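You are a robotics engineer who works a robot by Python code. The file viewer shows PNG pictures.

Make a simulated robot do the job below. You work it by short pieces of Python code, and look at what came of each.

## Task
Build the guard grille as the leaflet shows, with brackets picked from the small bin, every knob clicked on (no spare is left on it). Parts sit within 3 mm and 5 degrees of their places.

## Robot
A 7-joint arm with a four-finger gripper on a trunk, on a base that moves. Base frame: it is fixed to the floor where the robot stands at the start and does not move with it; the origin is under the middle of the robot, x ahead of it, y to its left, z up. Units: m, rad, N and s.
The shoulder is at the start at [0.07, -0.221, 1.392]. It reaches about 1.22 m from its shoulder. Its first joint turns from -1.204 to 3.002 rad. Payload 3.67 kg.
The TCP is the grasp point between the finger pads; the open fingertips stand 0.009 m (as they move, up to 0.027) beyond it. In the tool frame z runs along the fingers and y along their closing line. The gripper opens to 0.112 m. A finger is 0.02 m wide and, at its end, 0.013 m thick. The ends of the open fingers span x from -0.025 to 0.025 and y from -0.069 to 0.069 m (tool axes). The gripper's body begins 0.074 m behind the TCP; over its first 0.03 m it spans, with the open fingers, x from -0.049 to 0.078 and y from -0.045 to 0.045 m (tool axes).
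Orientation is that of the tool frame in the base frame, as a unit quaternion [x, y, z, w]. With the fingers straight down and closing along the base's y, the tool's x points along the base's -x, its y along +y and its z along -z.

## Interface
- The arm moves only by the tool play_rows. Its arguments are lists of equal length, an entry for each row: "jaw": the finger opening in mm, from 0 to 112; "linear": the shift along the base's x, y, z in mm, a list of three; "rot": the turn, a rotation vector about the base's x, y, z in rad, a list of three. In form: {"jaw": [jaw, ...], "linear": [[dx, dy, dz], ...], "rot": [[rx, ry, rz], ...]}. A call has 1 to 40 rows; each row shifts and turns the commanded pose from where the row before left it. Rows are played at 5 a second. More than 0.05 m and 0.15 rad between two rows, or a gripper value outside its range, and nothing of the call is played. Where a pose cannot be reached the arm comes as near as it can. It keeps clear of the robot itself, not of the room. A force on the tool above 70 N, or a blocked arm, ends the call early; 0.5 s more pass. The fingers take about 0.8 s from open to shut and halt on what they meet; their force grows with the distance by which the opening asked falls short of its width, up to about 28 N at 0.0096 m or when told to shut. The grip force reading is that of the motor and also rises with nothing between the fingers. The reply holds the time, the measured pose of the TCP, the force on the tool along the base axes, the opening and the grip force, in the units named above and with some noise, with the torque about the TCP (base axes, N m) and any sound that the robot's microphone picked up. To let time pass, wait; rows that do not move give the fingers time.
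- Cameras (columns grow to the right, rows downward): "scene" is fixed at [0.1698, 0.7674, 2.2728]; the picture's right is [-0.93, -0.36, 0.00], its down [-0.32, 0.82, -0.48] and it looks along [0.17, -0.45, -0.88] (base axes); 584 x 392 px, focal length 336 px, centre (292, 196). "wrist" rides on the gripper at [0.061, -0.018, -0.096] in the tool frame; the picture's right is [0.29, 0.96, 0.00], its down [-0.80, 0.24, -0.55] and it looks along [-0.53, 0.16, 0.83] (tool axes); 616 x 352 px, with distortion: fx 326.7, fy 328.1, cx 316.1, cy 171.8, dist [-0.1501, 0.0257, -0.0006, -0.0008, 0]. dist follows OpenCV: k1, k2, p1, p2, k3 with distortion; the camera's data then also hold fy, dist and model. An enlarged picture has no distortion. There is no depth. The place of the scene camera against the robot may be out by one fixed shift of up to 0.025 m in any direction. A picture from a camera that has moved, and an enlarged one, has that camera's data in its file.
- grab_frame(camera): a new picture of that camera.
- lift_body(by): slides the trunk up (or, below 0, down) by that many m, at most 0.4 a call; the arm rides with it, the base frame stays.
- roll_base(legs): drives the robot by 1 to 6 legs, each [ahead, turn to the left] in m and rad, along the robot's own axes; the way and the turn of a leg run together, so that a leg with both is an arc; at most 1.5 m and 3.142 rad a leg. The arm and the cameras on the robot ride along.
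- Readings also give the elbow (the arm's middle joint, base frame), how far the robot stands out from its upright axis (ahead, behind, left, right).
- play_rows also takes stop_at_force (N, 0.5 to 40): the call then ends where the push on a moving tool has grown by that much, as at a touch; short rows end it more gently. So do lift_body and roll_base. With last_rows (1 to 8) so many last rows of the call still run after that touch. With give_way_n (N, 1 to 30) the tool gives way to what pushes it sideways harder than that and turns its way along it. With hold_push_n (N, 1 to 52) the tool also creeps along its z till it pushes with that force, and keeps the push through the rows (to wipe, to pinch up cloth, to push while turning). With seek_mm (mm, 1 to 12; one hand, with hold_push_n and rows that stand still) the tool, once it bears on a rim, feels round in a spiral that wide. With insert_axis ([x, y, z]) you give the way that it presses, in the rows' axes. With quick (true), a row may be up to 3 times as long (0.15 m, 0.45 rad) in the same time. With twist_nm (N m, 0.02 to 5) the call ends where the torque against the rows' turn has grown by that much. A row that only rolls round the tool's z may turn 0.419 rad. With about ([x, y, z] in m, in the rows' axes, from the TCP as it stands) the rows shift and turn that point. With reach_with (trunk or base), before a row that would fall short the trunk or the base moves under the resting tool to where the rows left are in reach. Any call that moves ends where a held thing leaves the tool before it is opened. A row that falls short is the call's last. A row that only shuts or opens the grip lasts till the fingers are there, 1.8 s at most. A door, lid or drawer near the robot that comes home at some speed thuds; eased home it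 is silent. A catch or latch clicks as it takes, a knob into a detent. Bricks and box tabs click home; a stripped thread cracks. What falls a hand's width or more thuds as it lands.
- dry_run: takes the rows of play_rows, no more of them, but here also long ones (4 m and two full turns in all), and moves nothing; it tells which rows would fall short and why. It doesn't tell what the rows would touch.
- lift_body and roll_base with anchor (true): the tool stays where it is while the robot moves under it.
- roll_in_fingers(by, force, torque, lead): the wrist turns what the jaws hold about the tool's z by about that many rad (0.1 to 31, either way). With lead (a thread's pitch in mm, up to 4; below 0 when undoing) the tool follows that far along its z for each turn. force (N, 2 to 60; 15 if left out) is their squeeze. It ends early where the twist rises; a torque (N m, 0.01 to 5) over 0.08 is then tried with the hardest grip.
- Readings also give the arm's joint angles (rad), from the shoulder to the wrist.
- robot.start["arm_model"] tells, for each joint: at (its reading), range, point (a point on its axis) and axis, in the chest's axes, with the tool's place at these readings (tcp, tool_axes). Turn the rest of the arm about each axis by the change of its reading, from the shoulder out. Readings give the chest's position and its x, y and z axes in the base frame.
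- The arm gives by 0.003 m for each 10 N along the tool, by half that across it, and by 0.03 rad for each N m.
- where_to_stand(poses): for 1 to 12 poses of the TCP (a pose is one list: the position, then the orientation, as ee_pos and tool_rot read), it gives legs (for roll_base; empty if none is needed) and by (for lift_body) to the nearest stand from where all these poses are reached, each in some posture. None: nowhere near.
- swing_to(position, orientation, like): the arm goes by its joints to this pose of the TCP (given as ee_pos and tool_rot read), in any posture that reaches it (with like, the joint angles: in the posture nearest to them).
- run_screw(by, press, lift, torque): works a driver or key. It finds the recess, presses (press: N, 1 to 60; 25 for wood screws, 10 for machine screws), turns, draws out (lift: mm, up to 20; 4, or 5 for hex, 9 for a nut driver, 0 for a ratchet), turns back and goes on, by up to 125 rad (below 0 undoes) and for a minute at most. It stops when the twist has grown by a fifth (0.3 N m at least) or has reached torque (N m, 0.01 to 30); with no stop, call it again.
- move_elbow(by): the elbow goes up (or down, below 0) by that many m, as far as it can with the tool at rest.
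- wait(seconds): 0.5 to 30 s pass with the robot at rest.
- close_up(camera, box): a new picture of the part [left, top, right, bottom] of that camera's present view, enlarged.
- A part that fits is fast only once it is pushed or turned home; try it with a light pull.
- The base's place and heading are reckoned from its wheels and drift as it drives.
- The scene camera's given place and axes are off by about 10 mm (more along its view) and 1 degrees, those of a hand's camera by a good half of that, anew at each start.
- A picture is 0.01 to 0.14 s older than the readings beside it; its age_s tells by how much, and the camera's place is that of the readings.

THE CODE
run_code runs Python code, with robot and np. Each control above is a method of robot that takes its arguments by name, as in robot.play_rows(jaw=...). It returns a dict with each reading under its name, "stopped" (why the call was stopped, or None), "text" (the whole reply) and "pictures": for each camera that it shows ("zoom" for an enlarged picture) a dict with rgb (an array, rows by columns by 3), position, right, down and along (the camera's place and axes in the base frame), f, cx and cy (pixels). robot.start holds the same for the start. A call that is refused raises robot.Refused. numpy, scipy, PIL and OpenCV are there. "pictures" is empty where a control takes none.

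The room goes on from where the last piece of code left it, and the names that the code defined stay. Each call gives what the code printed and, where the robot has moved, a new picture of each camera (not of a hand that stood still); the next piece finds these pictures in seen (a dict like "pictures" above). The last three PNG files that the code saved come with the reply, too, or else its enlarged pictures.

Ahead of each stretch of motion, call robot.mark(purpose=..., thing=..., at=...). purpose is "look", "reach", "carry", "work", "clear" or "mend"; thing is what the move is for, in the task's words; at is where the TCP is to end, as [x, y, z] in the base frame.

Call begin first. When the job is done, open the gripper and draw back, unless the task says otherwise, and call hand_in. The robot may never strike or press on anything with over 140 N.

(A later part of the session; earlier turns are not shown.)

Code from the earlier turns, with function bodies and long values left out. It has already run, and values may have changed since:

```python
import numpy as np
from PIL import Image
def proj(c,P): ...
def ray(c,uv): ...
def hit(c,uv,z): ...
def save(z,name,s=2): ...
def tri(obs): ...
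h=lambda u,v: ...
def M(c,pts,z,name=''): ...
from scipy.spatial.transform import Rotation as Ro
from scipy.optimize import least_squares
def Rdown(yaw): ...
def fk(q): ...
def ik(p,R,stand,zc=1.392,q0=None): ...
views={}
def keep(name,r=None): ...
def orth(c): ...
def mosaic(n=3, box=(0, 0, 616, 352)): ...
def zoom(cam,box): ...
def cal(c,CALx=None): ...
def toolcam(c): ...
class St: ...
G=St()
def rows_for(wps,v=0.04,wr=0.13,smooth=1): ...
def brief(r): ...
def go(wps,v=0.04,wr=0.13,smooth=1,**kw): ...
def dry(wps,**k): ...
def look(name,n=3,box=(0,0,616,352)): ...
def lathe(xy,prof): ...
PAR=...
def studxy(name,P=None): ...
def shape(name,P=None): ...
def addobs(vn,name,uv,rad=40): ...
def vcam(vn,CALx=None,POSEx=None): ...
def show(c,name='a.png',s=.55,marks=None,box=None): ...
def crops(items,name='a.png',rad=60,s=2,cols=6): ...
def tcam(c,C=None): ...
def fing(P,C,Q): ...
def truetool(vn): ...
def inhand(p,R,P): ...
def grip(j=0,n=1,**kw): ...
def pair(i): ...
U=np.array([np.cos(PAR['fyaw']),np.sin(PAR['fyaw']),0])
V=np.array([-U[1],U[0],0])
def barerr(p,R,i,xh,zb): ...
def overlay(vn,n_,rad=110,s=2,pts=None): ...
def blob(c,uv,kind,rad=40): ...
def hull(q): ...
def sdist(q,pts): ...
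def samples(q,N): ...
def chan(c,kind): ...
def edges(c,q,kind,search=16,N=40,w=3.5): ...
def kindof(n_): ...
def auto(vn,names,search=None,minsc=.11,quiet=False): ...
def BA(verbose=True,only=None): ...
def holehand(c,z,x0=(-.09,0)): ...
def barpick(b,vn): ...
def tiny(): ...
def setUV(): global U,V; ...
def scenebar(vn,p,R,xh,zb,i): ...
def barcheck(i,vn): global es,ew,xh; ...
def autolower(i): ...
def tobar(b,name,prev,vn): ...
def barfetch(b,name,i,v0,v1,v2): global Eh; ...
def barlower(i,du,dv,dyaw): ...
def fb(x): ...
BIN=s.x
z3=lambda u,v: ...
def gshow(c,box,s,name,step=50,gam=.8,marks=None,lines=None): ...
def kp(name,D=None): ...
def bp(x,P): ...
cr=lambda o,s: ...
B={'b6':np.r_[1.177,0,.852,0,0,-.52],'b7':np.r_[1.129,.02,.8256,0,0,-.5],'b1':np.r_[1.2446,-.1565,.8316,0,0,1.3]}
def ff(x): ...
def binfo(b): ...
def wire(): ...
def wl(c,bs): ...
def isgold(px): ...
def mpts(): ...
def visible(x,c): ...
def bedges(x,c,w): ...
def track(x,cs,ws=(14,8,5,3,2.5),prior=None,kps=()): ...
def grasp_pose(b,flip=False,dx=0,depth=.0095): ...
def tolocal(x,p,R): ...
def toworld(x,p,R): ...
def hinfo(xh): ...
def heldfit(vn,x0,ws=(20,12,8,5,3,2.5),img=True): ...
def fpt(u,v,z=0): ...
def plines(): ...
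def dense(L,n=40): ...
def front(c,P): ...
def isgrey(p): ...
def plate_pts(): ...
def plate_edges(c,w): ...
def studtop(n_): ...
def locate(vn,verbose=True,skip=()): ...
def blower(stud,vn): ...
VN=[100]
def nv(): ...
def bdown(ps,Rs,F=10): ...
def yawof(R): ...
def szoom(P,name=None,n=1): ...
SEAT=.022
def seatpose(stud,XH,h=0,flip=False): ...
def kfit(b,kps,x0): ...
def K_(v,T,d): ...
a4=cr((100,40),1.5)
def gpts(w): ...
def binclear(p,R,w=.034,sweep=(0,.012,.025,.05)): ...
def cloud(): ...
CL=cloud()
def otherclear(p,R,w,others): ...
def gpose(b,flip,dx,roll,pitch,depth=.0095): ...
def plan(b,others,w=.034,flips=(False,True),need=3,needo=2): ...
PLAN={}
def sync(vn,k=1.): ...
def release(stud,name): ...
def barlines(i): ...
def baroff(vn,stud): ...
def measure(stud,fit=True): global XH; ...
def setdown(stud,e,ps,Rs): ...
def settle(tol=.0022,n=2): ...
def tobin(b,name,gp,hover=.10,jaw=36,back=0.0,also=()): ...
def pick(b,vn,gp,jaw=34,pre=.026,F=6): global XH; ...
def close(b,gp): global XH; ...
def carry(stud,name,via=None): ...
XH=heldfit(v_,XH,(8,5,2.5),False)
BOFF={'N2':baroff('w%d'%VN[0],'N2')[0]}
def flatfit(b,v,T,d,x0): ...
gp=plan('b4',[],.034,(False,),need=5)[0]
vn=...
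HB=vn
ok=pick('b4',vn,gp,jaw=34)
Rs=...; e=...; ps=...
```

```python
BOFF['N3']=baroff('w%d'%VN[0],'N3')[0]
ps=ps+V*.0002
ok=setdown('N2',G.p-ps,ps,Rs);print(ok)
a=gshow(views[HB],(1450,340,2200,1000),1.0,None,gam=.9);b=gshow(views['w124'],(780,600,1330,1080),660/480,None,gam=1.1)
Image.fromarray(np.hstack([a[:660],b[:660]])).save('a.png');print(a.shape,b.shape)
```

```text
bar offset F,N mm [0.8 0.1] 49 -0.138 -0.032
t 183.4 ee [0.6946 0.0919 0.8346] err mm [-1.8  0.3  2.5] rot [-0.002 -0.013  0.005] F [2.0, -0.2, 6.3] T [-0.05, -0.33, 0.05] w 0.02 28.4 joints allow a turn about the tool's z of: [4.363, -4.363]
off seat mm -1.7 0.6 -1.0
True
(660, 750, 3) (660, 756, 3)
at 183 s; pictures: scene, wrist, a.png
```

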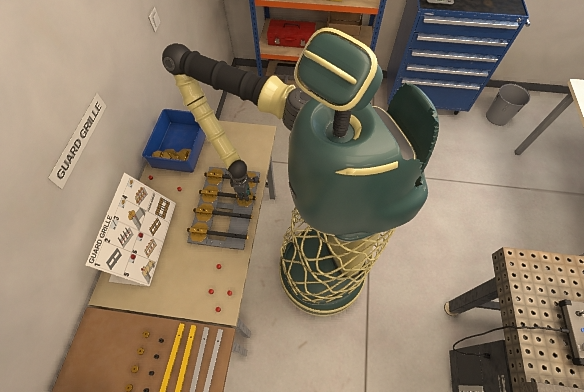

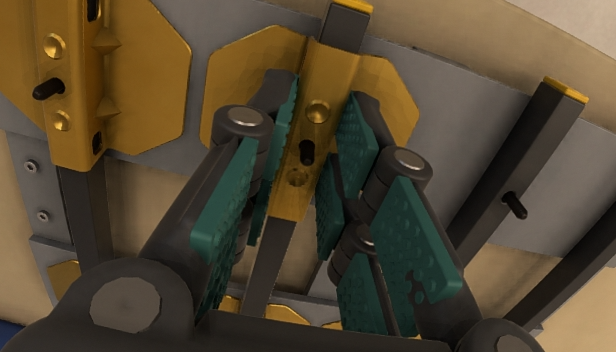

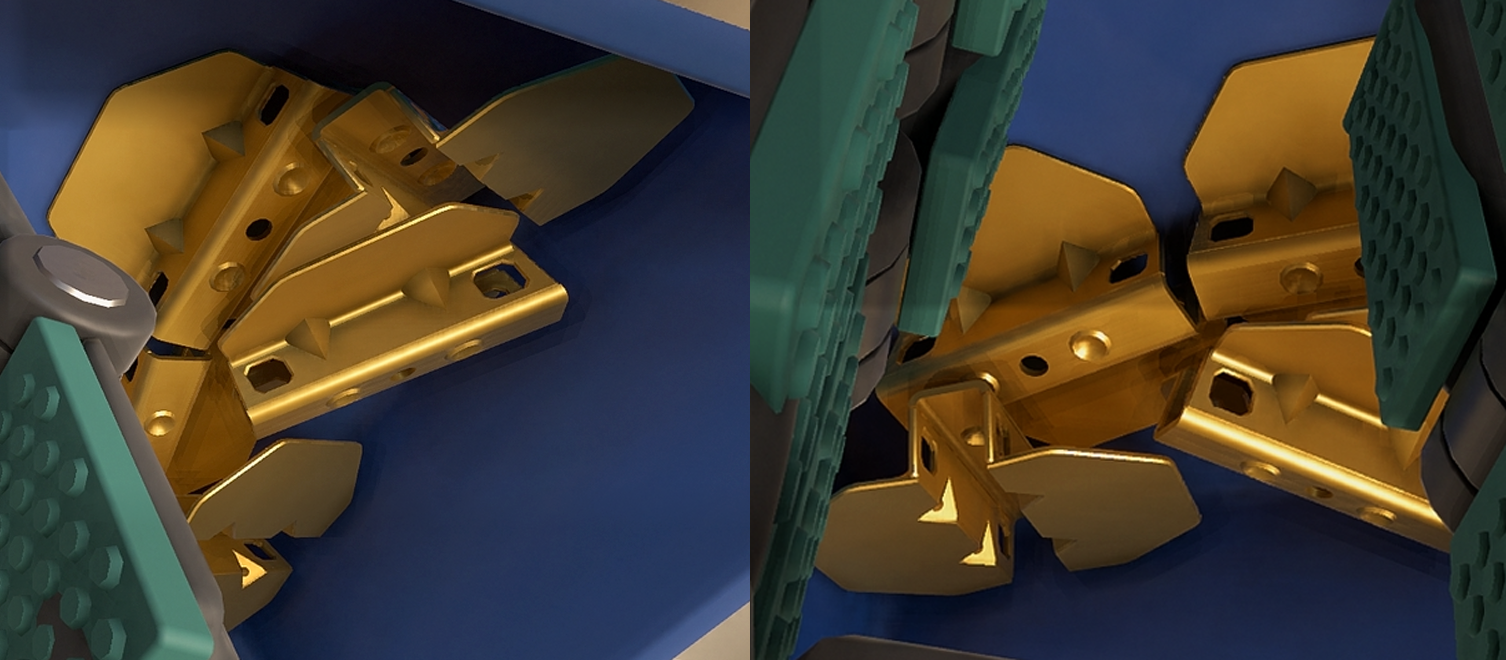

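```python
hb=cr((1450,340),1);wb=cr((780-750/1.375,600),1.375);s4=cr((120,210-550/(550/130)),550/130)
kfit('b9',K_(HB,hb,{'h':(259,229),'d-':(290,180),'d+':(229,277),'i--':(228,50),'o--':(113,92),'o+-':(48,215)})+K_('w124',wb,{'d+':(1301,277),'o+-':(1231,66),'i+-':(1185,165)}),[1.1,-.03,.806,0,0,.1])
kfit('b11',K_('w124',wb,{'h':(1035,365),'d-':(1089,346),'i--':(1140,192),'o--':(1022,144)})+K_(HB,hb,{'d-':(160,423)})+K_('sb4',s4,{'d-':(492,778),'o--':(563,652),'o+-':(372,667)}),[1.19,0,.806,0,0,.4])
kfit('b7',K_(HB,hb,{'h':(403,373),'d+':(343,399),'d-':(465,350),'o--':(450,203),'o+-':(270,285),'i--':(518,213)})+K_('w124',wb,{'h':(1320,492),'d+':(1260,470),'d-':(1378,515)})+K_('sb4',s4,{'h':(620,915),'d+':(581,872)}),B['b7'])
for b in ('b7','b9','b11'):
    x,n_,g_=track(B[b],[vcam(v) for v in (HB,'w124','sb9')],(5,3,2.5));print(n_,g_,end=' ');B[b]=x;binfo(b);print('   in bin',Ro.from_euler('z',-BIN[2]).apply(x[:3]-[BIN[0],BIN[1],0]))
PLAN['b7']=plan('b7',['b9','b11'],.032,need=4)
PLAN['b11']=plan('b11',['b9','b7'],.032,(False,),need=4)
a=gshow(views[HB],(1450,340,2200,1000),.8,None,gam=.9,lines=wl(vcam(HB),['b7','b9','b11']));b=gshow(views['n0'],(800,80,1450,740),.8,None,lines=wl(vcam('n0'),['b7','b9','b11']))
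Image.fromarray(np.hstack([a,b])).save('a.png')
```

```text
kp res 0.31 0.8 b9 [ 1.1186 -0.0349  0.8043] x [ 0.9649  0.2574 -0.0527] z [ 0.0657 -0.042   0.997 ] tilt 4.5
kp res 0.7 2.2 b11 [ 1.1992 -0.0046  0.8057] x [ 0.9061  0.423  -0.0021] z [0.0022 0.0004 1.    ] tilt 0.1
kp res 0.55 3.1 b7 [1.1302 0.0193 0.8238] x [ 0.8873 -0.46   -0.034 ] z [0.2114 0.3401 0.9163] tilt 23.6
155 128 b7 [1.1304 0.0177 0.8249] x [ 0.8646 -0.5025 -0.002 ] z [0.1978 0.3367 0.9206] tilt 23.0
   in bin [-0.0173  0.1114  0.8249]
145 103 b9 [ 1.118  -0.0378  0.8079] x [ 0.969   0.2449 -0.0339] z [ 0.0437 -0.0347  0.9984] tilt 3.2
   in bin [-0.0407  0.0596  0.8079]
172 135 b11 [ 1.1991 -0.0052  0.8057] x [0.9048 0.4253 0.022 ] z [-0.0127 -0.0247  0.9996] tilt 1.6
   in bin [0.0453 0.0751 0.8057]
b7 cost 4.5 flip False dx 0.020 roll 4 pitch 12 bin 4.2 other 7.4 yaw -0.61
b7 cost 5.0 flip True dx 0.015 roll 8 pitch 12 bin 4.9 other 8.8 yaw 2.53
b11 cost 0.5 flip False dx 0.010 roll 0 pitch 0 bin 11.0 other 3.4 yaw 0.44
at 183 s; pictures: a.png
```

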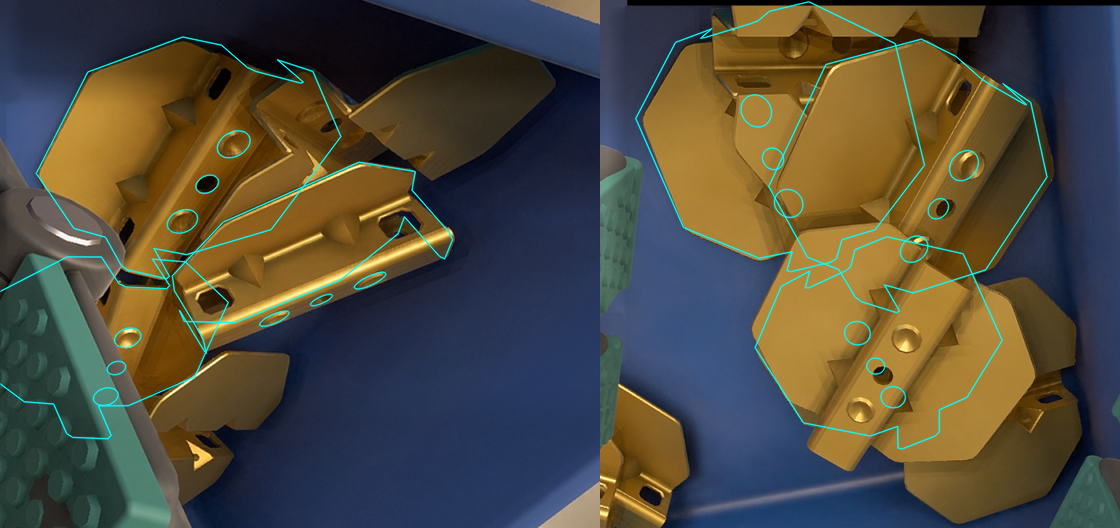

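```python
x0=np.r_[1.21,.04,.805,(Ro.from_euler('z',1.77)*Ro.from_euler('x',np.pi)).as_rotvec()]
kfit('b8',K_('sb4',s4,{'i-+':(185,695),'o-+':(42,755),'i--':(405,742),'o--':(492,860)})+K_('w124',wb,{'i-+':(848,487),'i--':(1063,449),'o--':(1175,460),'o+-':(1200,518),'i++':(850,592)})+K_(HB,hb,{'o--':(283,438),'o+-':(362,445)}),x0)
PLAN['b7']=plan('b7',['b9','b11','b8'],.032,need=4,needo=3)
PLAN['b11']=plan('b11',['b9','b8'],.032,(False,),need=4)
gshow(views['sb9'],(120,210,390,340),3.5,'a.png',lines=wl(vcam('sb9'),['b8','b7']));
```

```text
kp res 2.07 30.8 b8 [1.2144 0.0339 0.7988] x [-0.0963  0.939  -0.33  ] z [ 0.1572 -0.3131 -0.9366] tilt 159.5
b7 cost 21.2 flip False dx -0.005 roll 24 pitch 15 bin 3.5 other 3.3 yaw -0.63
b7 cost 21.2 flip True dx -0.005 roll 24 pitch 15 bin 3.5 other 3.3 yaw 2.51
b11 cost 131.5 flip False dx -0.020 roll 16 pitch -15 bin 33.6 other -8.9 yaw 0.43
at 183 s; pictures: a.png
```

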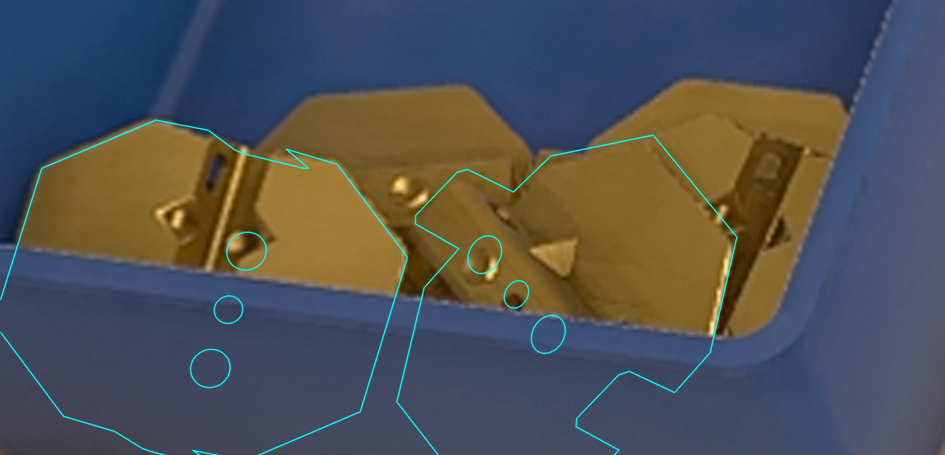

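```python
def release(stud,name,jaw=36):
    robot.mark(purpose='clear',thing=name,at=(G.p+[0,0,.06]).tolist())
    grip(jaw);vn=nv();c=look(vn,box=(0,0,616,234));locate(vn,False,skip=[stud]);sync(vn,.4)
    x0=np.r_[studxy(stud),PAR['fz']+SEAT,0,0,PAR['fyaw']];x,n_,g_=track(x0,[vcam(vn)],(12,8,5,3,2.5));e=x[:3]-x0[:3]
    print('placed',stud,n_,g_,np.round([e@U*1000,e@V*1000,e[2]*1000],1),'deg',np.round(np.degrees((Ro.from_rotvec(x[3:])*Ro.from_rotvec(x0[3:]).inv()).as_rotvec()),1))
    return abs(e[2])<.0025 and g_>25
if release('N2','sixth bracket',90):
    robot.mark(purpose='reach',thing='seventh bracket',at=[1.14,.01,.84])
    ph=np.array([1.135,.0,.955])
    go([(G.p+[0,0,.05],None,90,.025),((.96,.03,.955),Rdown(-.1)),(ph-U*.015,Rdown(-.35),None,.032),(ph,None,None,.01)])
    vn=nv();c=look(vn);HC=vn
    gshow(c,(550,60,1750,900),1.0,'a.png',gam=.9)
```

```text
t 185.3 ee [0.6961 0.0923 0.8382] err mm [-0.3  0.7  6.1] rot [-0.004 -0.002  0.005] F [0.0, -0.2, 0.3] T [-0.02, -0.01, 0.02] w 0.0906 0.0 mean force: [-0.07, 0.21, 0.03] joints allow a turn about the tool's z of: [4.363, -4.363]
placed N2 92 68 [-0.3 -0.8  0.2] deg [-0.  -0.4  0.2]
t 190.0 ee [ 1.1334 -0.0011  0.9518] err mm [-1.6 -1.1 -3.2] rot [0.002 0.002 0.004] F [0.6, 0.2, -0.1] T [-0.02, 0.0, -0.02] w 0.0906 0.1 joints allow a turn about the tool's z of: [3.491, -4.189]
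at 190 s; pictures: scene, wrist, a.png
```

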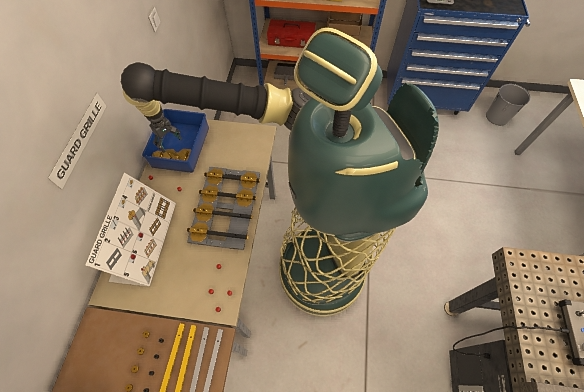

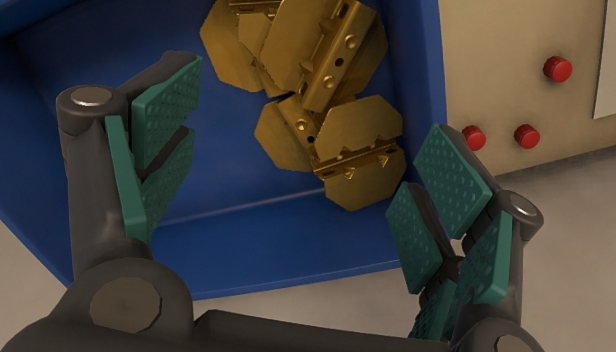

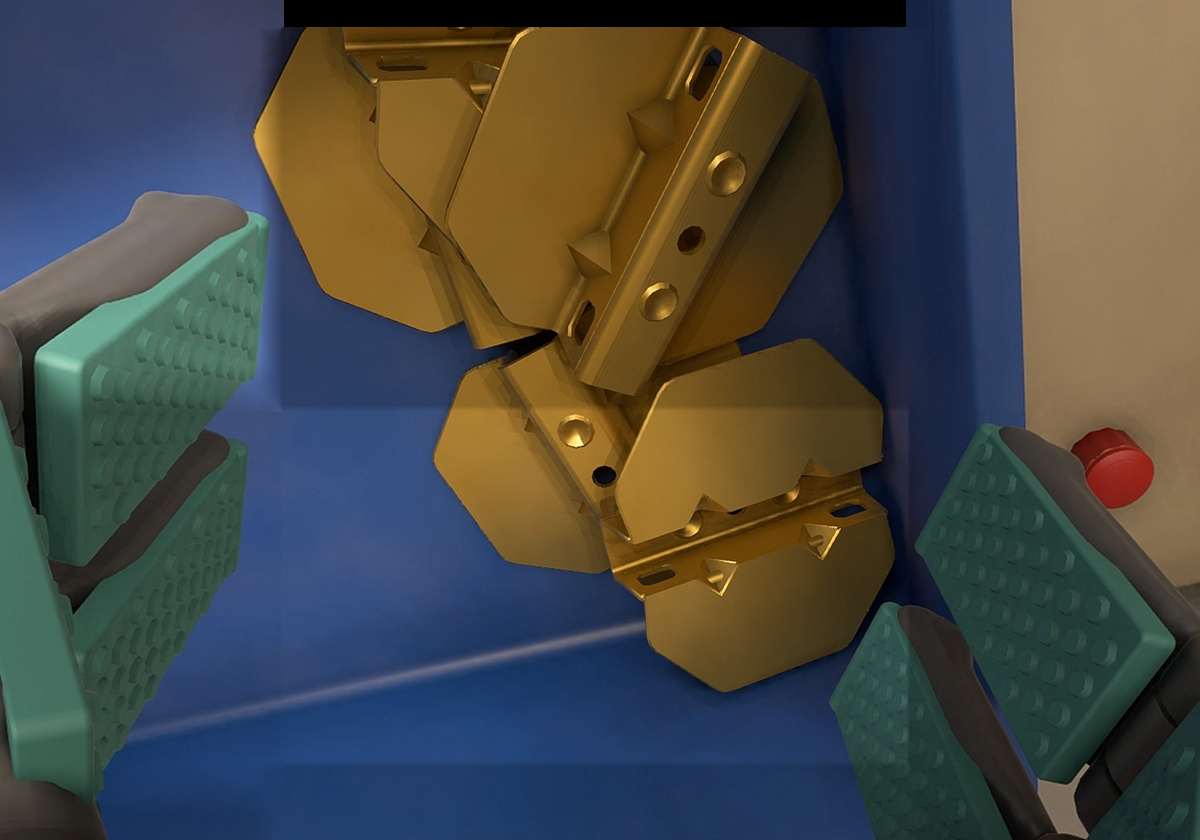

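```python
hc=cr((550,60),1)
kfit('b8',K_(HC,hc,{'i--':(618,490),'o--':(665,383),'o+-':(812,338),'i+-':(882,408),'i-+':(648,645),'o-+':(724,692),'o++':(845,648),'i++':(893,560)})+K_('sb4',s4,{'i-+':(185,695),'o-+':(42,755),'i--':(405,742),'o--':(492,860)})+K_('w124',wb,{'o--':(1175,460),'o+-':(1200,518)}),B['b8'])
B['b8'][:3]+=Ro.from_rotvec(B['b8'][3:]).apply([0,0,.0015])
for b in ('b7','b11','b9'):
    x,n_,g_=track(B[b],[vcam(v) for v in (HC,HB,'w124','sb9')],(5,3,2.5));print(n_,g_,end=' ');B[b]=x;binfo(b)
def plan(b,others,w=.034,flips=(False,True),need=3,needo=2,dxs=np.arange(-.025,.0251,.005),top=1):
    out=[]
    for flip in flips:
        cand=sorted(((roll/.1)**2+(pitch/.15)**2+(dx/.014)**2,dx,roll,pitch) for dx in dxs for roll in np.radians(np.arange(-26,27,2)) for pitch in np.radians(np.arange(-21,22,3)))
        best=None
        for c0,dx,roll,pitch in cand:
            if best and c0>best[0]: break
            p,R=gpose(b,flip,dx,roll,pitch)
            if -R.apply([0,0,1])[2]<.88: continue
            cb=binclear(p,R,w);co=otherclear(p,R,w,others);cst=c0+max(0,need-cb)**2*2+max(0,needo-co)**2
            if best is None or cst<best[0]: best=(cst,flip,dx,roll,pitch,cb,co,yawof(R))
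        print(b,'cost %.1f flip %s dx %.3f roll %.0f pitch %.0f bin %.1f other %.1f yaw %.2f'%(best[0],best[1],best[2],np.degrees(best[3]),np.degrees(best[4]),best[5],best[6],best[7]));out.append(best[1:5])
    return out
for w_ in (.03,.032): plan('b7',['b9','b11','b8'],w_,(False,),need=3,needo=2)
for g_ in [(False,.02,.07,.21),(False,.015,.14,.21),(False,.01,.18,.21),(False,.01,.24,.15),(False,.005,.26,.26)]:
    p_,R_=gpose('b7',*g_);print(g_,round(binclear(p_,R_,.03),1),round(otherclear(p_,R_,.03,['b8']),1))
plan('b11',['b9','b8'],.032,(False,),dxs=np.arange(-.04,.001,.005))
gshow(views[HC],(750,60,1500,800),.9,'a.png',gam=.9,lines=wl(vcam(HC),['b7','b8','b11','b9']));
```

```text
kp res 0.56 2.3 b8 [1.2148 0.0336 0.7991] x [-0.0919  0.9364 -0.3386] z [ 0.1633 -0.3213 -0.9328] tilt 158.9
201 150 b7 [1.1305 0.0185 0.8242] x [ 0.8652 -0.5014 -0.0038] z [0.1971 0.3331 0.9221] tilt 22.8
235 177 b11 [ 1.1992 -0.0049  0.8055] x [0.9061 0.4224 0.0214] z [-0.0148 -0.0189  0.9997] tilt 1.4
174 128 b9 [ 1.1181 -0.0372  0.8074] x [0.9721 0.2341 0.0163] z [-0.0026 -0.0586  0.9983] tilt 3.4
b7 cost 11.2 flip False dx 0.000 roll 10 pitch 21 bin 2.8 other 0.6 yaw -0.67
b7 cost 11.9 flip False dx 0.000 roll 14 pitch 18 bin 2.5 other 1.0 yaw -0.65
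(False, 0.02, 0.07, 0.21) 3.9 -10.5
(False, 0.015, 0.14, 0.21) 4.7 -8.5
(False, 0.01, 0.18, 0.21) 3.3 -5.0
(False, 0.01, 0.24, 0.15) 3.6 -5.2
(False, 0.005, 0.26, 0.26) 5.3 -1.4
b11 cost 86.3 flip False dx -0.025 roll 10 pitch -21 bin 13.3 other -6.6 yaw 0.43
at 190 s; pictures: a.png
```

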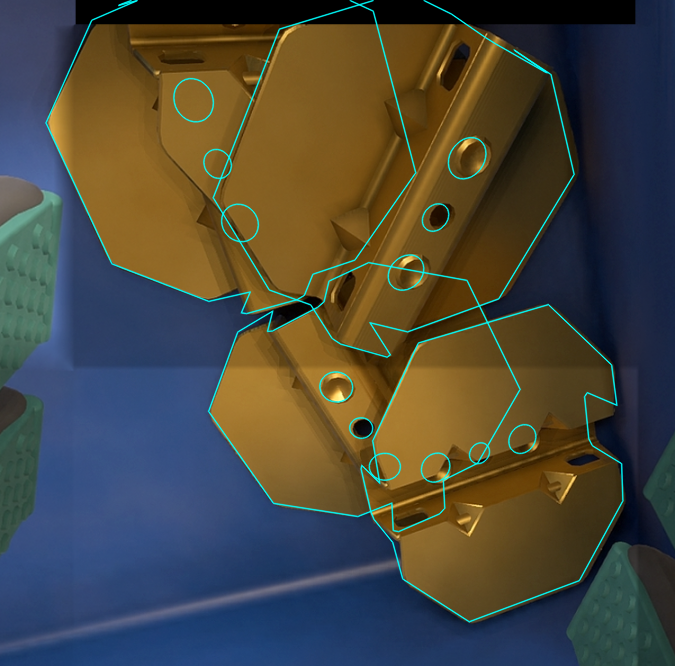

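```python
sync(HC,.15)
yb=np.arctan2(*Ro.from_rotvec(B['b11'][3:]).apply([1,0,0])[[1,0]])
pw=bp(np.r_[B['b11'][:3],0,0,yb],[-.008,-.033,-.02]);Rw=Rdown(yb-.05);pt=pw+[0,0,.0255]
print(pt,[round(binclear(pt+d_,Rw,0.),1) for d_ in (0*U,U*.004-V*.03,-V*.09-U*.01)],otherclear(pt,Rw,0.,['b7','b8','b9']))
robot.mark(purpose='reach',thing='seventh bracket, by its bare wing',at=pt.tolist())
go([(pt+[0,0,.085]-U*.012,Rw,0),(pt+[0,0,.025],None,None,.022),(pt+[0,0,.016],None,None,.005)]);settle()
v_=nv();look(v_,box=(0,0,616,234));x,n_,g_=track(B['b11'],[vcam(v_)],(8,5,2.5));print(n_,g_,np.round((x-B['b11'])*1000,1));tiny()
```

```text
[ 1.2059 -0.0382  0.811 ] [14.7, 10.1, 23.1] 11.010742798390352
t 192.7 ee [ 1.2054 -0.0373  0.8224] err mm [-0.5  0.9 -4.6] rot [-0.002 -0.002 -0.002] F [0.2, -0.3, -0.1] T [0.0, -0.01, -0.01] w 0.0 23.5 joints allow a turn about the tool's z of: [4.014, -3.142]
  settle [-0.5  0.8 -4.3]
  settle [-0.5  0.7 -4.2]
24 21 [ -0.4  -0.1   1.2  -3.2 -26.3 -14.5]
at 194 s; pictures: scene, wrist
```

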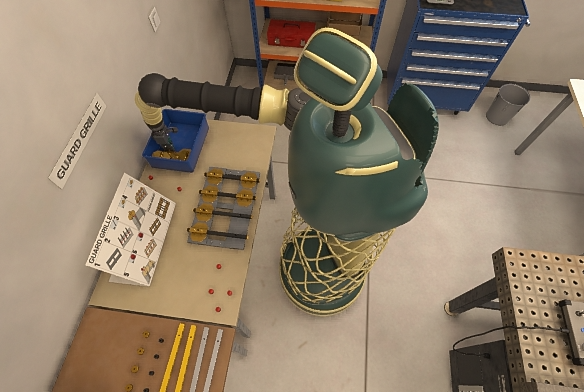

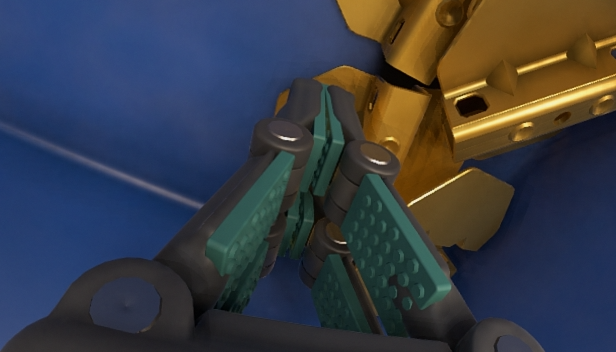

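```python
G.p=np.array(G.last['ee_pos'])
r=go([(pt-[0,0,.004],None)],v=.004,smooth=0,stop_at_force=4)
if abs(r['ee_pos'][2]-pt[2])<.005:
    robot.mark(purpose='work',thing='seventh bracket, slid out from under another',at=(G.p-V*.095-U*.012).tolist())
    p0=G.p.copy()
    rows,p_,R_,j_=rows_for([(p0-V*.028+U*.004,None,0,.005),(p0-V*.055+U*.002,None,0,.008),(p0-V*.095-U*.012,None,0,.009)])
    for k in rows: rows[k]=[{'jaw':0.,'linear':[0,0,0],'rot':[0,0,0]}[k]]*3+rows[k]
    r=robot.play_rows(**rows,hold_push_n=7);G.last=r;G.p=p_;brief(r);G.p=np.array(r['ee_pos'])
szoom([1.17,-.088,.82],'sb10',2);show(views['sb10'],'b.png',1.5,box=(100,40,480,370))
```

```text
STOPPED stopped in row 4: the force on the tool changed by as much as was asked; the commanded pose now lies on the row's line, as far along as the tool got
t 195.2 ee [ 1.2073 -0.0394  0.8132] err mm [0. 0. 0.] rot [0. 0. 0.] F [-0.2, -0.1, -1.0] T [0.02, -0.03, 0.0] w 0.0 22.9 joints allow a turn about the tool's z of: [4.014, -3.142] stopped in row 4: the force on the tool changed by as much as was asked; the commanded pose now lies on the row's line, as far along as the tool got
t 199.4 ee [ 1.2155 -0.1318  0.8113] err mm [-1.   2.9 -1.9] rot [ 0.     0.    -0.002] F [0.7, 3.0, 7.4] T [0.02, 0.05, -0.03] w 0.0 20.2 joints allow a turn about the tool's z of: [4.189, -2.967]
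at 199 s; pictures: scene, wrist, b.png
```

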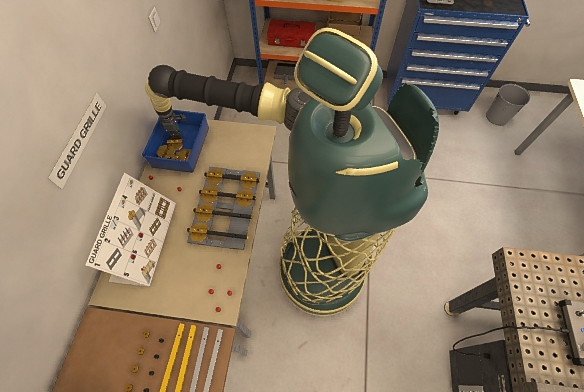

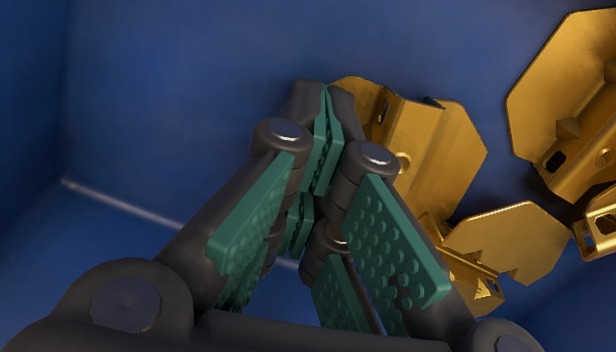

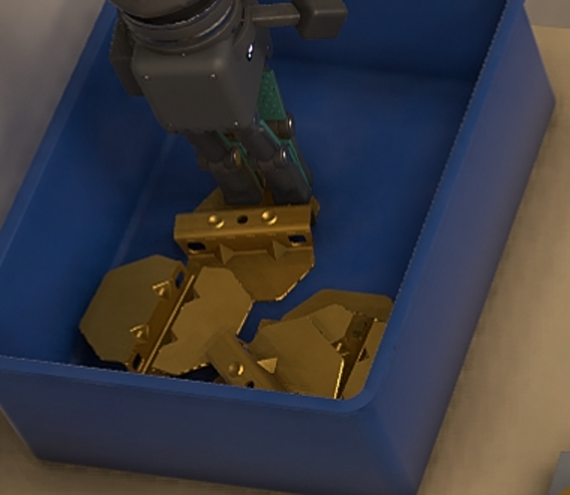

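```python
flatfit('b11','sb10',a4,{'h':(242,218),'d+':(215,221),'d-':(269,216),'o-+':(280,298),'i-+':(313,263),'c++':(176,234),'c+-':(177,213),'c--':(309,206)},[1.21,-.1,.44])
x0=np.r_[1.2,.0,.79,(Ro.from_euler('z',1.9)*Ro.from_euler('x',np.pi)).as_rotvec()]
kfit('b8',K_('sb10',a4,{'i-+':(155,256),'o-+':(110,273),'o++':(80,325),'i++':(100,358),'i--':(228,266),'o--':(253,308),'o+-':(230,347),'i+-':(178,373)}),x0)
x,n_,g_=track(B['b11'],[vcam('sb10')],(4,3,2.5),prior=lambda y:np.r_[(y[2]-.8058)/.0003,y[3:5]/.005]);B['b11']=x;binfo('b11')
gp=plan('b11',['b8','b9'],.034,(False,),need=4,needo=5)[0]
pg,Rg=gpose('b11',*gp);robot.mark(purpose='reach',thing='seventh bracket',at=pg.tolist())
go([(G.p+[0,0,.014],None,0,.014),(G.p+[0,0,.032]+V*.004,None,34,.014),(pg+[0,0,.024],Rg,34,.012)]);settle()
vn=nv();look(vn);x,n_,g_=track(B['b11'],[vcam(vn)],(10,6,4,2.5));print(n_,g_,np.round((x-B['b11'])*1000,1))
gshow(views[vn],(500,60,2278,1100),.5,'a.png',lines=wl(vcam(vn),[x,'b8']));
```

```text
[-0.1  0.2  0.5 -0.6 -0.7  0.2 -0.2  0.   0.5  0.8 -0.9  1.4  0.3 -0.5  0.4 -2.3]
b11 [ 1.2094 -0.0965  0.8058] x [0.9037 0.4281 0.    ] z [0. 0. 1.] tilt 0.0
kp res 1.36 5.5 b8 [ 1.2283 -0.0274  0.7683] x [-0.1425  0.9897  0.0122] z [ 0.0096  0.0137 -0.9999] tilt 179.0
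b11 [ 1.2085 -0.0949  0.8058] x [0.9029 0.4293 0.0189] z [-0.0186 -0.0047  0.9998] tilt 1.1
b11 cost 0.0 flip False dx 0.000 roll 0 pitch 0 bin 25.8 other 8.8 yaw 0.44
t 201.1 ee [ 1.2081 -0.0994  0.8433] err mm [-0.  -4.4 -3.5] rot [-0.003  0.003 -0.002] F [-0.8, -0.1, 0.6] T [-0.04, 0.01, -0.02] w 0.0342 0.0 joints allow a turn about the tool's z of: [4.189, -3.142]
  settle [ 0.1 -4.4 -3.4]
  settle [ 0.1 -4.5 -3.4]
37 28 [  -1.2   -0.2    0.7 -111.9  -24.    -2.1]
at 202 s; pictures: scene, wrist, a.png
```

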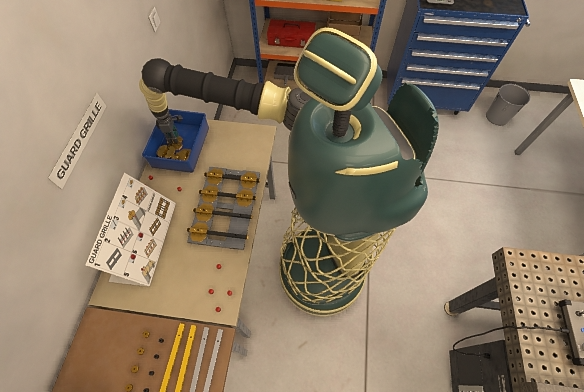

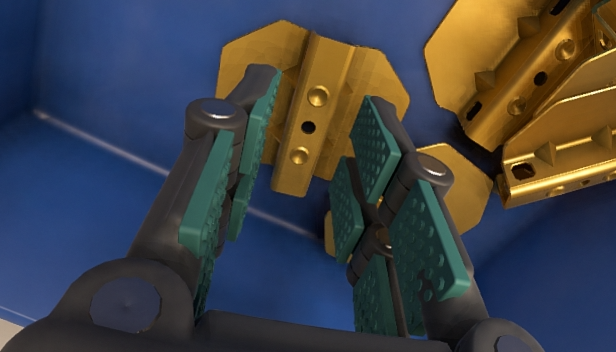

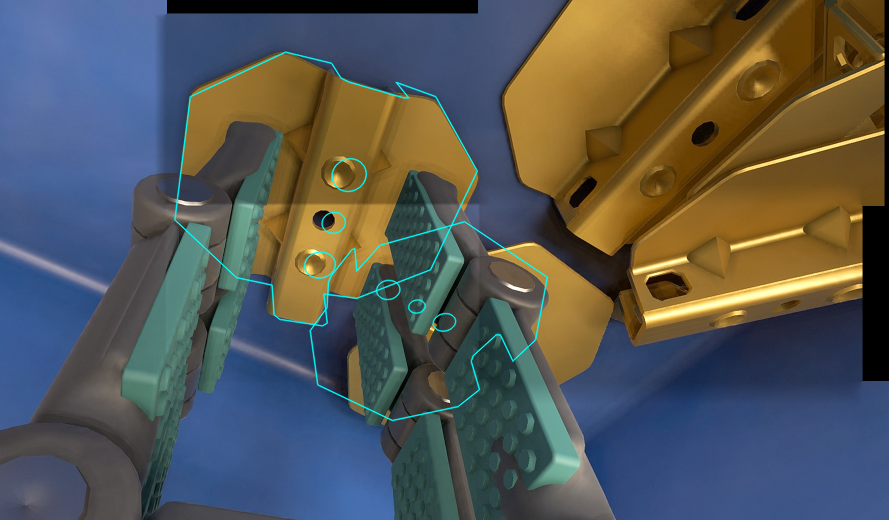

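```python
flatfit('b11',vn,cr((500,60),.5),{'h':(324,220),'d-':(341,173),'d+':(313,262),'i--':(286,52),'o--':(191,97),'o-+':(478,171),'i-+':(436,97)},[1.21,-.1,.44])
sync(vn,1.)
gp=(False,-.006,0,0);pg,Rg=gpose('b11',*gp)
r=go([([pg[0],pg[1],G.p[2]-.005],Rg,34),(pg,None)],v=.005,smooth=0,stop_at_force=6)
if not r['stopped']: ok=close('b11',gp);print(ok)
```

```text
[ 3.   1.4 -3.2  0.7  0.3  1.8 -7.5 -1.8  1.3 -5.4  6.6  5.4 -1.6 -1.4]
b11 [ 1.2087 -0.0971  0.8058] x [0.8948 0.4465 0.    ] z [0. 0. 1.] tilt 0.0
t 203.7 ee [ 1.2061 -0.0988  0.8233] err mm [2.8 1.  0.5] rot [ 0.    -0.     0.001] F [0.8, -0.2, 0.8] T [-0.01, -0.03, 0.01] w 0.0342 0.0 joints allow a turn about the tool's z of: [4.189, -2.967]
t 204.3 ee [ 1.2038 -0.0983  0.823 ] err mm [0.5 1.5 0.2] rot [-0.     0.002  0.001] F [0.7, -0.2, 0.9] T [0.13, 0.0, -0.03] w 0.0201 27.3 mean force: [-0.28, 0.07, 0.72] joints allow a turn about the tool's z of: [4.189, -2.967]
75 59 in hand mm [-4.2 -0.1 17.4] roll,pitch,yaw deg [ 0.4 -0.5  0.4]
True
at 204 s; pictures: scene, wrist, a.png
```

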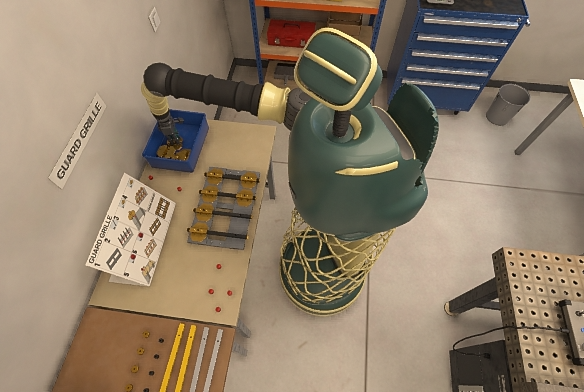

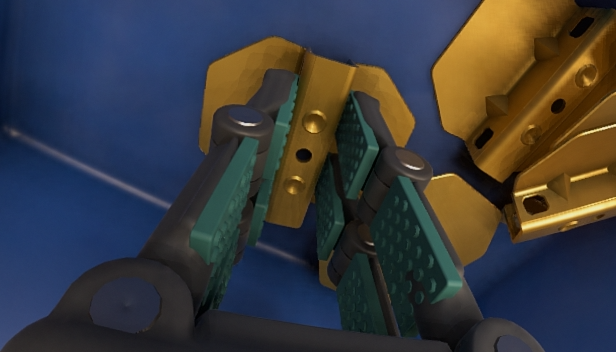

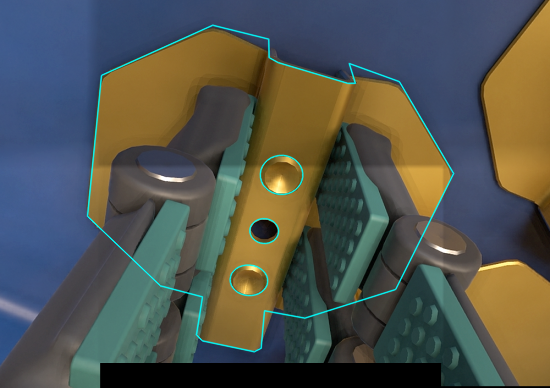

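```python
HD='w%d'%VN[0]
q1=G.p-V*.022-U*.004+[0,0,.003];q2=G.p-V*.03-U*.012+[0,0,.03]
r=carry('N3','seventh bracket',via=[(q1,None,0,.008),(q2,None,0,.015)])
e,ps,Rs=measure('N3');BOFF['N4']=baroff('w%d'%VN[0],'N4')[0];print(BOFF)
szoom([1.17,-.088,.82],'sb11',3);gshow(views['sb11'],(120,180,390,340),3.2,'b.png');
```

```text
t 211.1 ee [0.6687 0.1969 0.8619] err mm [-0.5  2.7  2. ] rot [ 0.004 -0.004  0.002] F [-0.6, 0.6, -1.0] T [-0.02, -0.03, -0.02] w 0.0201 27.5 joints allow a turn about the tool's z of: [4.189, -4.363]
75 65 in hand mm [-4.1 -0.1 17.5] roll,pitch,yaw deg [ 0.3 -0.6 -0.1]
bar offset F,N mm [ 0.1 -0.3] 25 -0.138 0.028
mouth off U,V,z mm [ 0.5  2.4 27.7] rot [ 0.003 -0.005 -0.007]
bar offset F,N mm [0.7 0.9] 46 -0.138 -0.038
{'N2': np.float64(-2.6382642216414633e-05), 'N3': np.float64(0.00011668283113114369), 'N4': np.float64(0.0008510812030719983)}
at 211 s; pictures: scene, wrist, b.png
```

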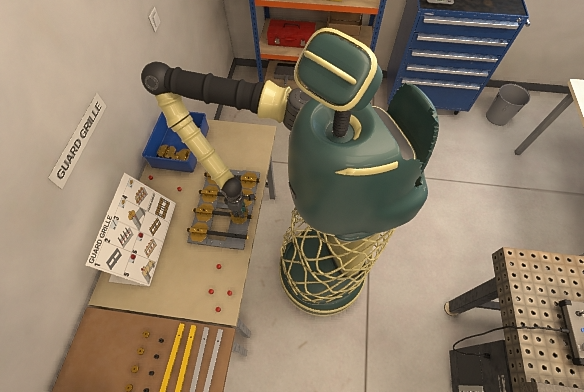

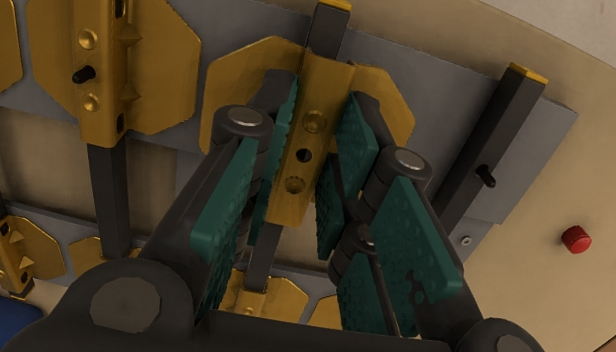

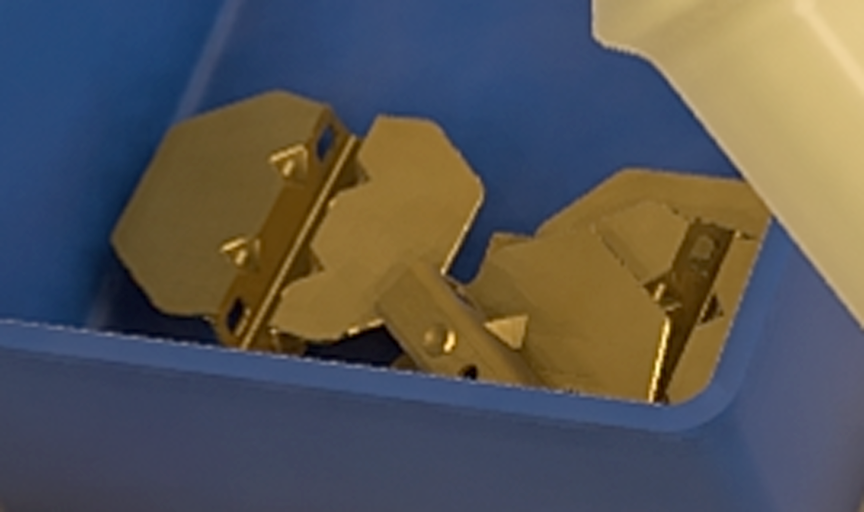

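```python
ok=setdown('N3',e,ps,Rs);print(ok)
t_=cr((120,180),3.2)
x0=np.r_[1.215,-.015,.79,(Ro.from_euler('z',1.9)*Ro.from_euler('x',np.pi)).as_rotvec()]
kps=K_('sb11',t_,{'i-+':(280,90),'o-+':(172,124),'o++':(111,238),'i++':(160,310),'i--':(435,120),'o--':(485,192),'o+-':(440,282),'i+-':(330,340)})
c_=vcam('sb11')
f=lambda x:np.r_[np.concatenate([proj(c_,bp(x,kp(k)*[1,1,1.1]))-uv for v,k,uv in kps]),(bp(x,CL)[:,2].min()-.7837)/.0003]
s=least_squares(f,x0,loss='soft_l1',x_scale=[.001]*3+[.02]*3);B['b8']=s.x;print(np.round(s.fun,1));binfo('b8')
x,n_,g_=track(B['b7'],[vcam(v) for v in (HD,'sb11')],(6,4,2.5));print(n_,g_,np.round((x-B['b7'])*1000,1));B['b7']=x;binfo('b7')
PLAN['b7']=plan('b7',['b9','b8'],.032,need=4,needo=2);tiny()
```

```text
t 212.3 ee [0.6707 0.1938 0.8603] err mm [ 1.3 -0.2 -0.4] rot [-0.01   0.001 -0.001] F [0.6, 0.0, -1.4] T [-0.01, -0.03, 0.0] w 0.0201 28.1 joints allow a turn about the tool's z of: [4.189, -4.363]
75 61 in hand mm [-4.1 -0.1 17.3] roll,pitch,yaw deg [-0.  -0.5  0.2]
bar offset F,N mm [-0.1 -0.4] 27 -0.138 0.028
mouth off U,V,z mm [ 0.9 -0.8 25.3] rot [-0.015  0.001  0.007]
STOPPED stopped in row 8: the force on the tool changed by as much as was asked; the commanded pose now lies on the row's line, as far along as the tool got
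t 214.6 ee [0.6686 0.1945 0.8363] err mm [0. 0. 0.] rot [0. 0. 0.] F [-0.7, 1.0, -0.7] T [0.0, -0.01, 0.0] w 0.0201 27.6 joints allow a turn about the tool's z of: [4.189, -4.363] stopped in row 8: the force on the tool changed by as much as was asked; the commanded pose now lies on the row's line, as far along as the tool got
off seat mm -0.6 0.9 1.5
True
[-0.8 -0.1 -0.4  0.4  0.3  0.1  1.9 -0.8  0.3  0.2  2.  -1.2 -1.2  6.3 -0.6 -0.2  0. ]
b8 [ 1.2142 -0.0198  0.7854] x [-0.1508  0.988   0.0328] z [ 0.0381  0.0389 -0.9985] tilt 176.9
78 66 [-0.4  1.9 -1.4  2.9  7.8 -3.2]
b7 [1.1301 0.0204 0.8228] x [ 0.8628 -0.5054 -0.0112] z [0.2042 0.3281 0.9223] tilt 22.7
b7 cost 5.1 flip False dx 0.020 roll 6 pitch 12 bin 3.9 other 2.9 yaw -0.61
b7 cost 5.9 flip True dx 0.020 roll 8 pitch 12 bin 4.7 other 3.0 yaw 2.53
at 215 s; pictures: scene, wrist
```

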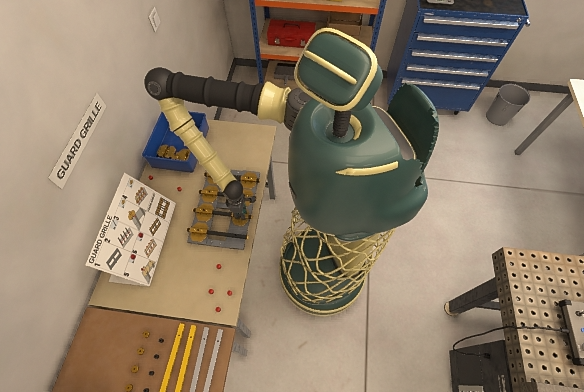

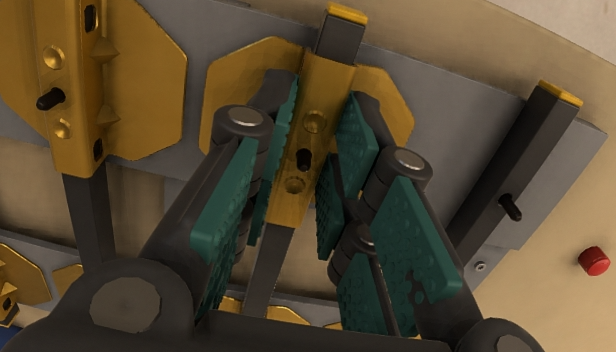

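```python
cb=vcam('zb');print([round(hit(cb,h(*p_),0)@U,3) for p_ in [(1060,165),(1110,5)]],[round(hit(vcam('zs1'),h(*p_),0)@U,3) for p_ in [(287,183),(342,3)]])
gp=PLAN['b7'][0];pg,Rg=gpose('b7',*gp);zb_=-Rg.apply([0,0,1]);print(zb_,(pg+zb_*.31)@U)
dry([(G.p+[0,0,.05],None),((1.0,.03,.95),Rdown(-.2)),(pg+zb_*.09,Rg),(pg,None)])
if release('N3','seventh bracket'):
    vn=tobin('b7','eighth bracket',gp,hover=.085,also=('b8',))
```

```text
[np.float64(1.28), np.float64(1.28)] [np.float64(1.281), np.float64(1.282)]
[0.3287 0.1312 0.9353] 1.2358011954184718
21 every row is in reach
t 216.0 ee [0.6691 0.1946 0.8366] err mm [0.5 0.1 0.3] rot [-0.     0.    -0.002] F [0.2, 0.7, 0.8] T [-0.02, 0.04, -0.03] w 0.0353 0.1 mean force: [-0.29, 0.1, -0.16] joints allow a turn about the tool's z of: [4.189, -4.363]
placed N3 63 51 [-0.3  0.2  0.5] deg [ 0.4 -0.6 -0.5]
t 221.2 ee [1.1794 0.0228 0.9303] err mm [-1.4 -0.9  0.3] rot [-0.002  0.001  0.001] F [-0.5, 1.1, 0.5] T [-0.02, 0.01, -0.04] w 0.0353 0.1 joints allow a turn about the tool's z of: [5.236, -1.047]
w142 b7 81 64 [-0.3 -0.6  2.2  8.5  2.3 11.6]
b7 [1.1297 0.0198 0.825 ] x [ 0.8681 -0.4961 -0.0178] z [0.2026 0.3213 0.9251] tilt 22.3
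w142 b8 79 62 [  -0.1   -0.4    4.    22.9  -31.9 -103.1]
b8 [ 1.2142 -0.0202  0.7894] x [-0.126   0.9919 -0.0177] z [ 0.0027 -0.0175 -0.9998] tilt 179.0
at 221 s; pictures: scene, wrist, a.png
```

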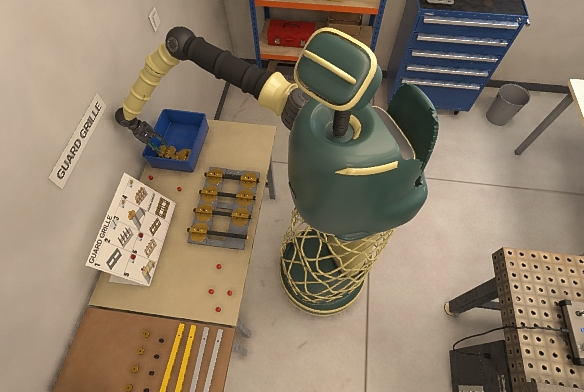

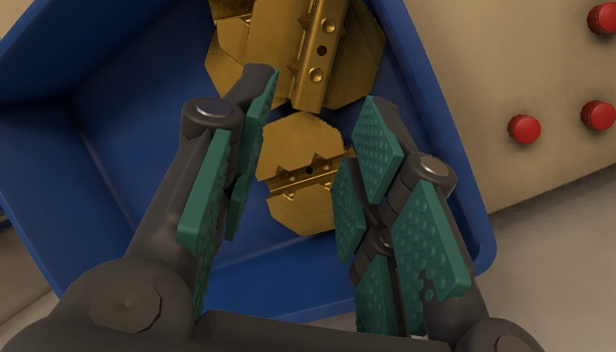

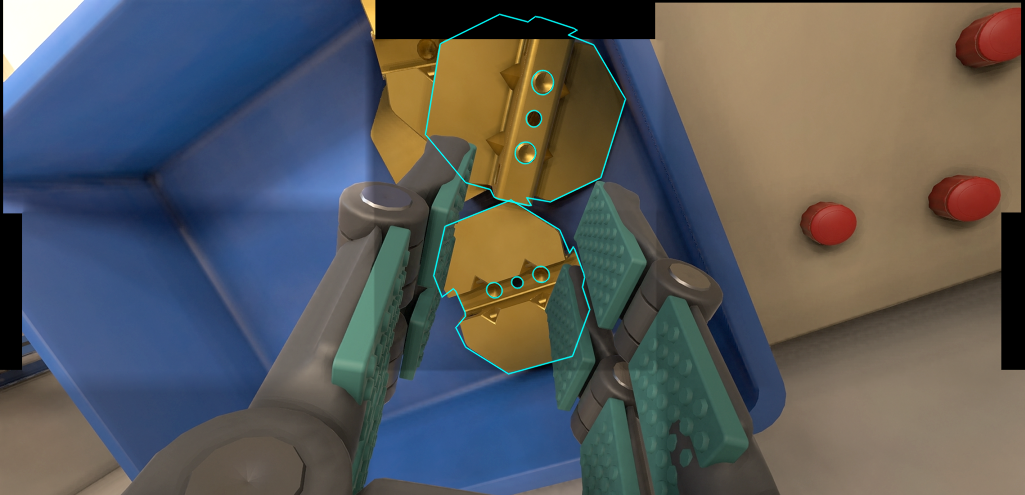

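```python
x,n_,g_=track(B['b7'],[vcam(v) for v in (vn,HD,'sb11')],(4,3,2.5));B['b7']=x;binfo('b7')
gp=(False,.02,np.radians(7),np.radians(12),.011)
pg,Rg=gpose('b7',*gp);print(otherclear(pg,Rg,.032,['b8','b9']))
ok=pick('b7',vn,gp,jaw=32);print(ok)
```

```text
b7 [1.13   0.0198 0.825 ] x [ 0.8685 -0.4949 -0.0264] z [0.2107 0.3207 0.9235] tilt 22.6
0.6532392303796631
bin clearance 5.7
t 222.8 ee [1.161  0.0147 0.8618] err mm [-0.1  0.2 -1.6] rot [-0.001  0.    -0.004] F [-0.4, 0.0, -0.8] T [0.02, -0.01, 0.0] w 0.032 0.1 joints allow a turn about the tool's z of: [5.236, -1.047]
w143 58 44 [  0.1   0.2  -0.9  -1.9 -14.5  -1.5]
t 224.5 ee [1.1526 0.0132 0.8385] err mm [-0.   1.4  0.4] rot [ 0.002  0.004 -0.003] F [1.4, 0.0, 0.6] T [-0.1, -0.03, 0.04] w 0.032 0.4 joints allow a turn about the tool's z of: [5.236, -1.047]
t 225.5 ee [1.1543 0.0127 0.8386] err mm [1.7 0.9 0.5] rot [-0.001  0.01   0.004] F [0.3, -3.4, 2.0] T [-0.21, 0.12, 0.1] w 0.021 27.4 mean force: [0.06, -0.85, 1.09] joints allow a turn about the tool's z of: [5.236, -1.047]
63 51 in hand mm [19.9  0.3 19.8] roll,pitch,yaw deg [ -6.4 -13.4   0.1]
True
at 226 s; pictures: scene, wrist, a.png
```

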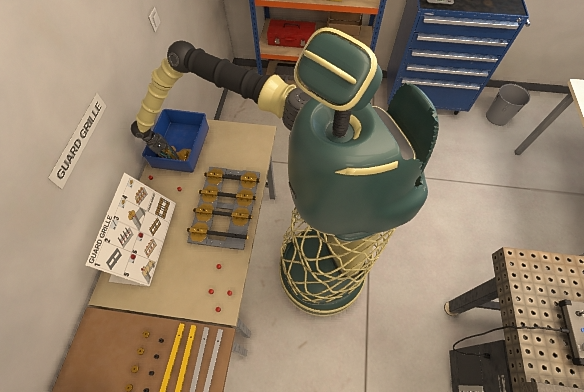

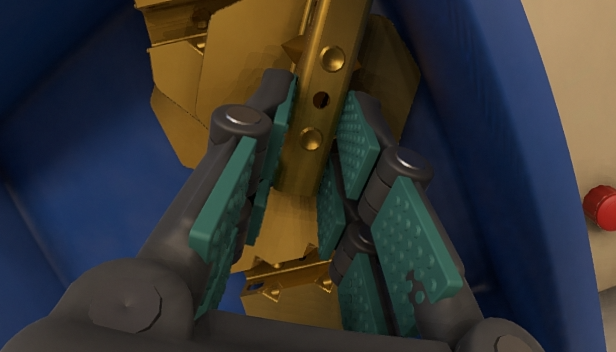

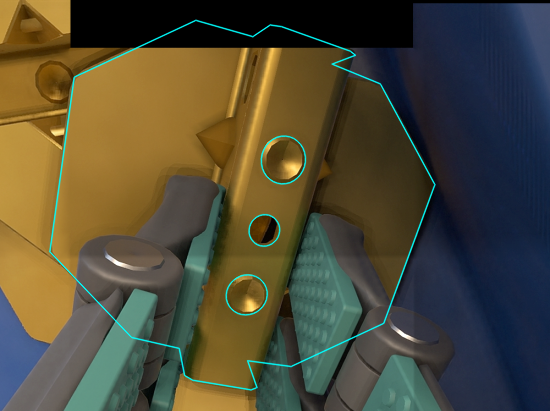

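```python
ph,Rh=seatpose('N4',XH,0);robot.mark(purpose='carry',thing='eighth bracket onto its stud',at=ph.tolist())
print(G.last['joint angles'])
go([(G.p+[0,0,.014]-V*.003,None,0,.007),(G.p+[0,0,.036]-V*.016,None,0,.012)])
v_=nv();look(v_,box=(0,0,616,234));x0=XH.copy();x0[3:]=(Rdown(0)*Ro.from_rotvec([-.04,-.234,0])).as_rotvec();XH=heldfit(v_,x0)
ph,Rh=seatpose('N4',XH,.025)
dry([([G.p[0],G.p[1]-.01,.955],Rdown(-.5)),((.9,.1,.955),Rdown(-.1)),(ph+[0,0,.03],Rh),(ph-[0,0,.03],None)])
```

```text
[1.747, 0.925, 0.312, 1.218, 2.424, 0.995, -2.075]
t 227.3 ee [ 1.1572 -0.0032  0.8752] err mm [1.  0.6 1.1] rot [0.001 0.005 0.002] F [0.4, 0.1, -1.4] T [0.01, -0.03, 0.02] w 0.02 27.9 joints allow a turn about the tool's z of: [5.236, -1.047]
72 53 in hand mm [20.3  0.  20. ] roll,pitch,yaw deg [ -1.7 -15.3  -0.5]
22 every row is in reach
at 227 s; pictures: scene, wrist, a.png
```

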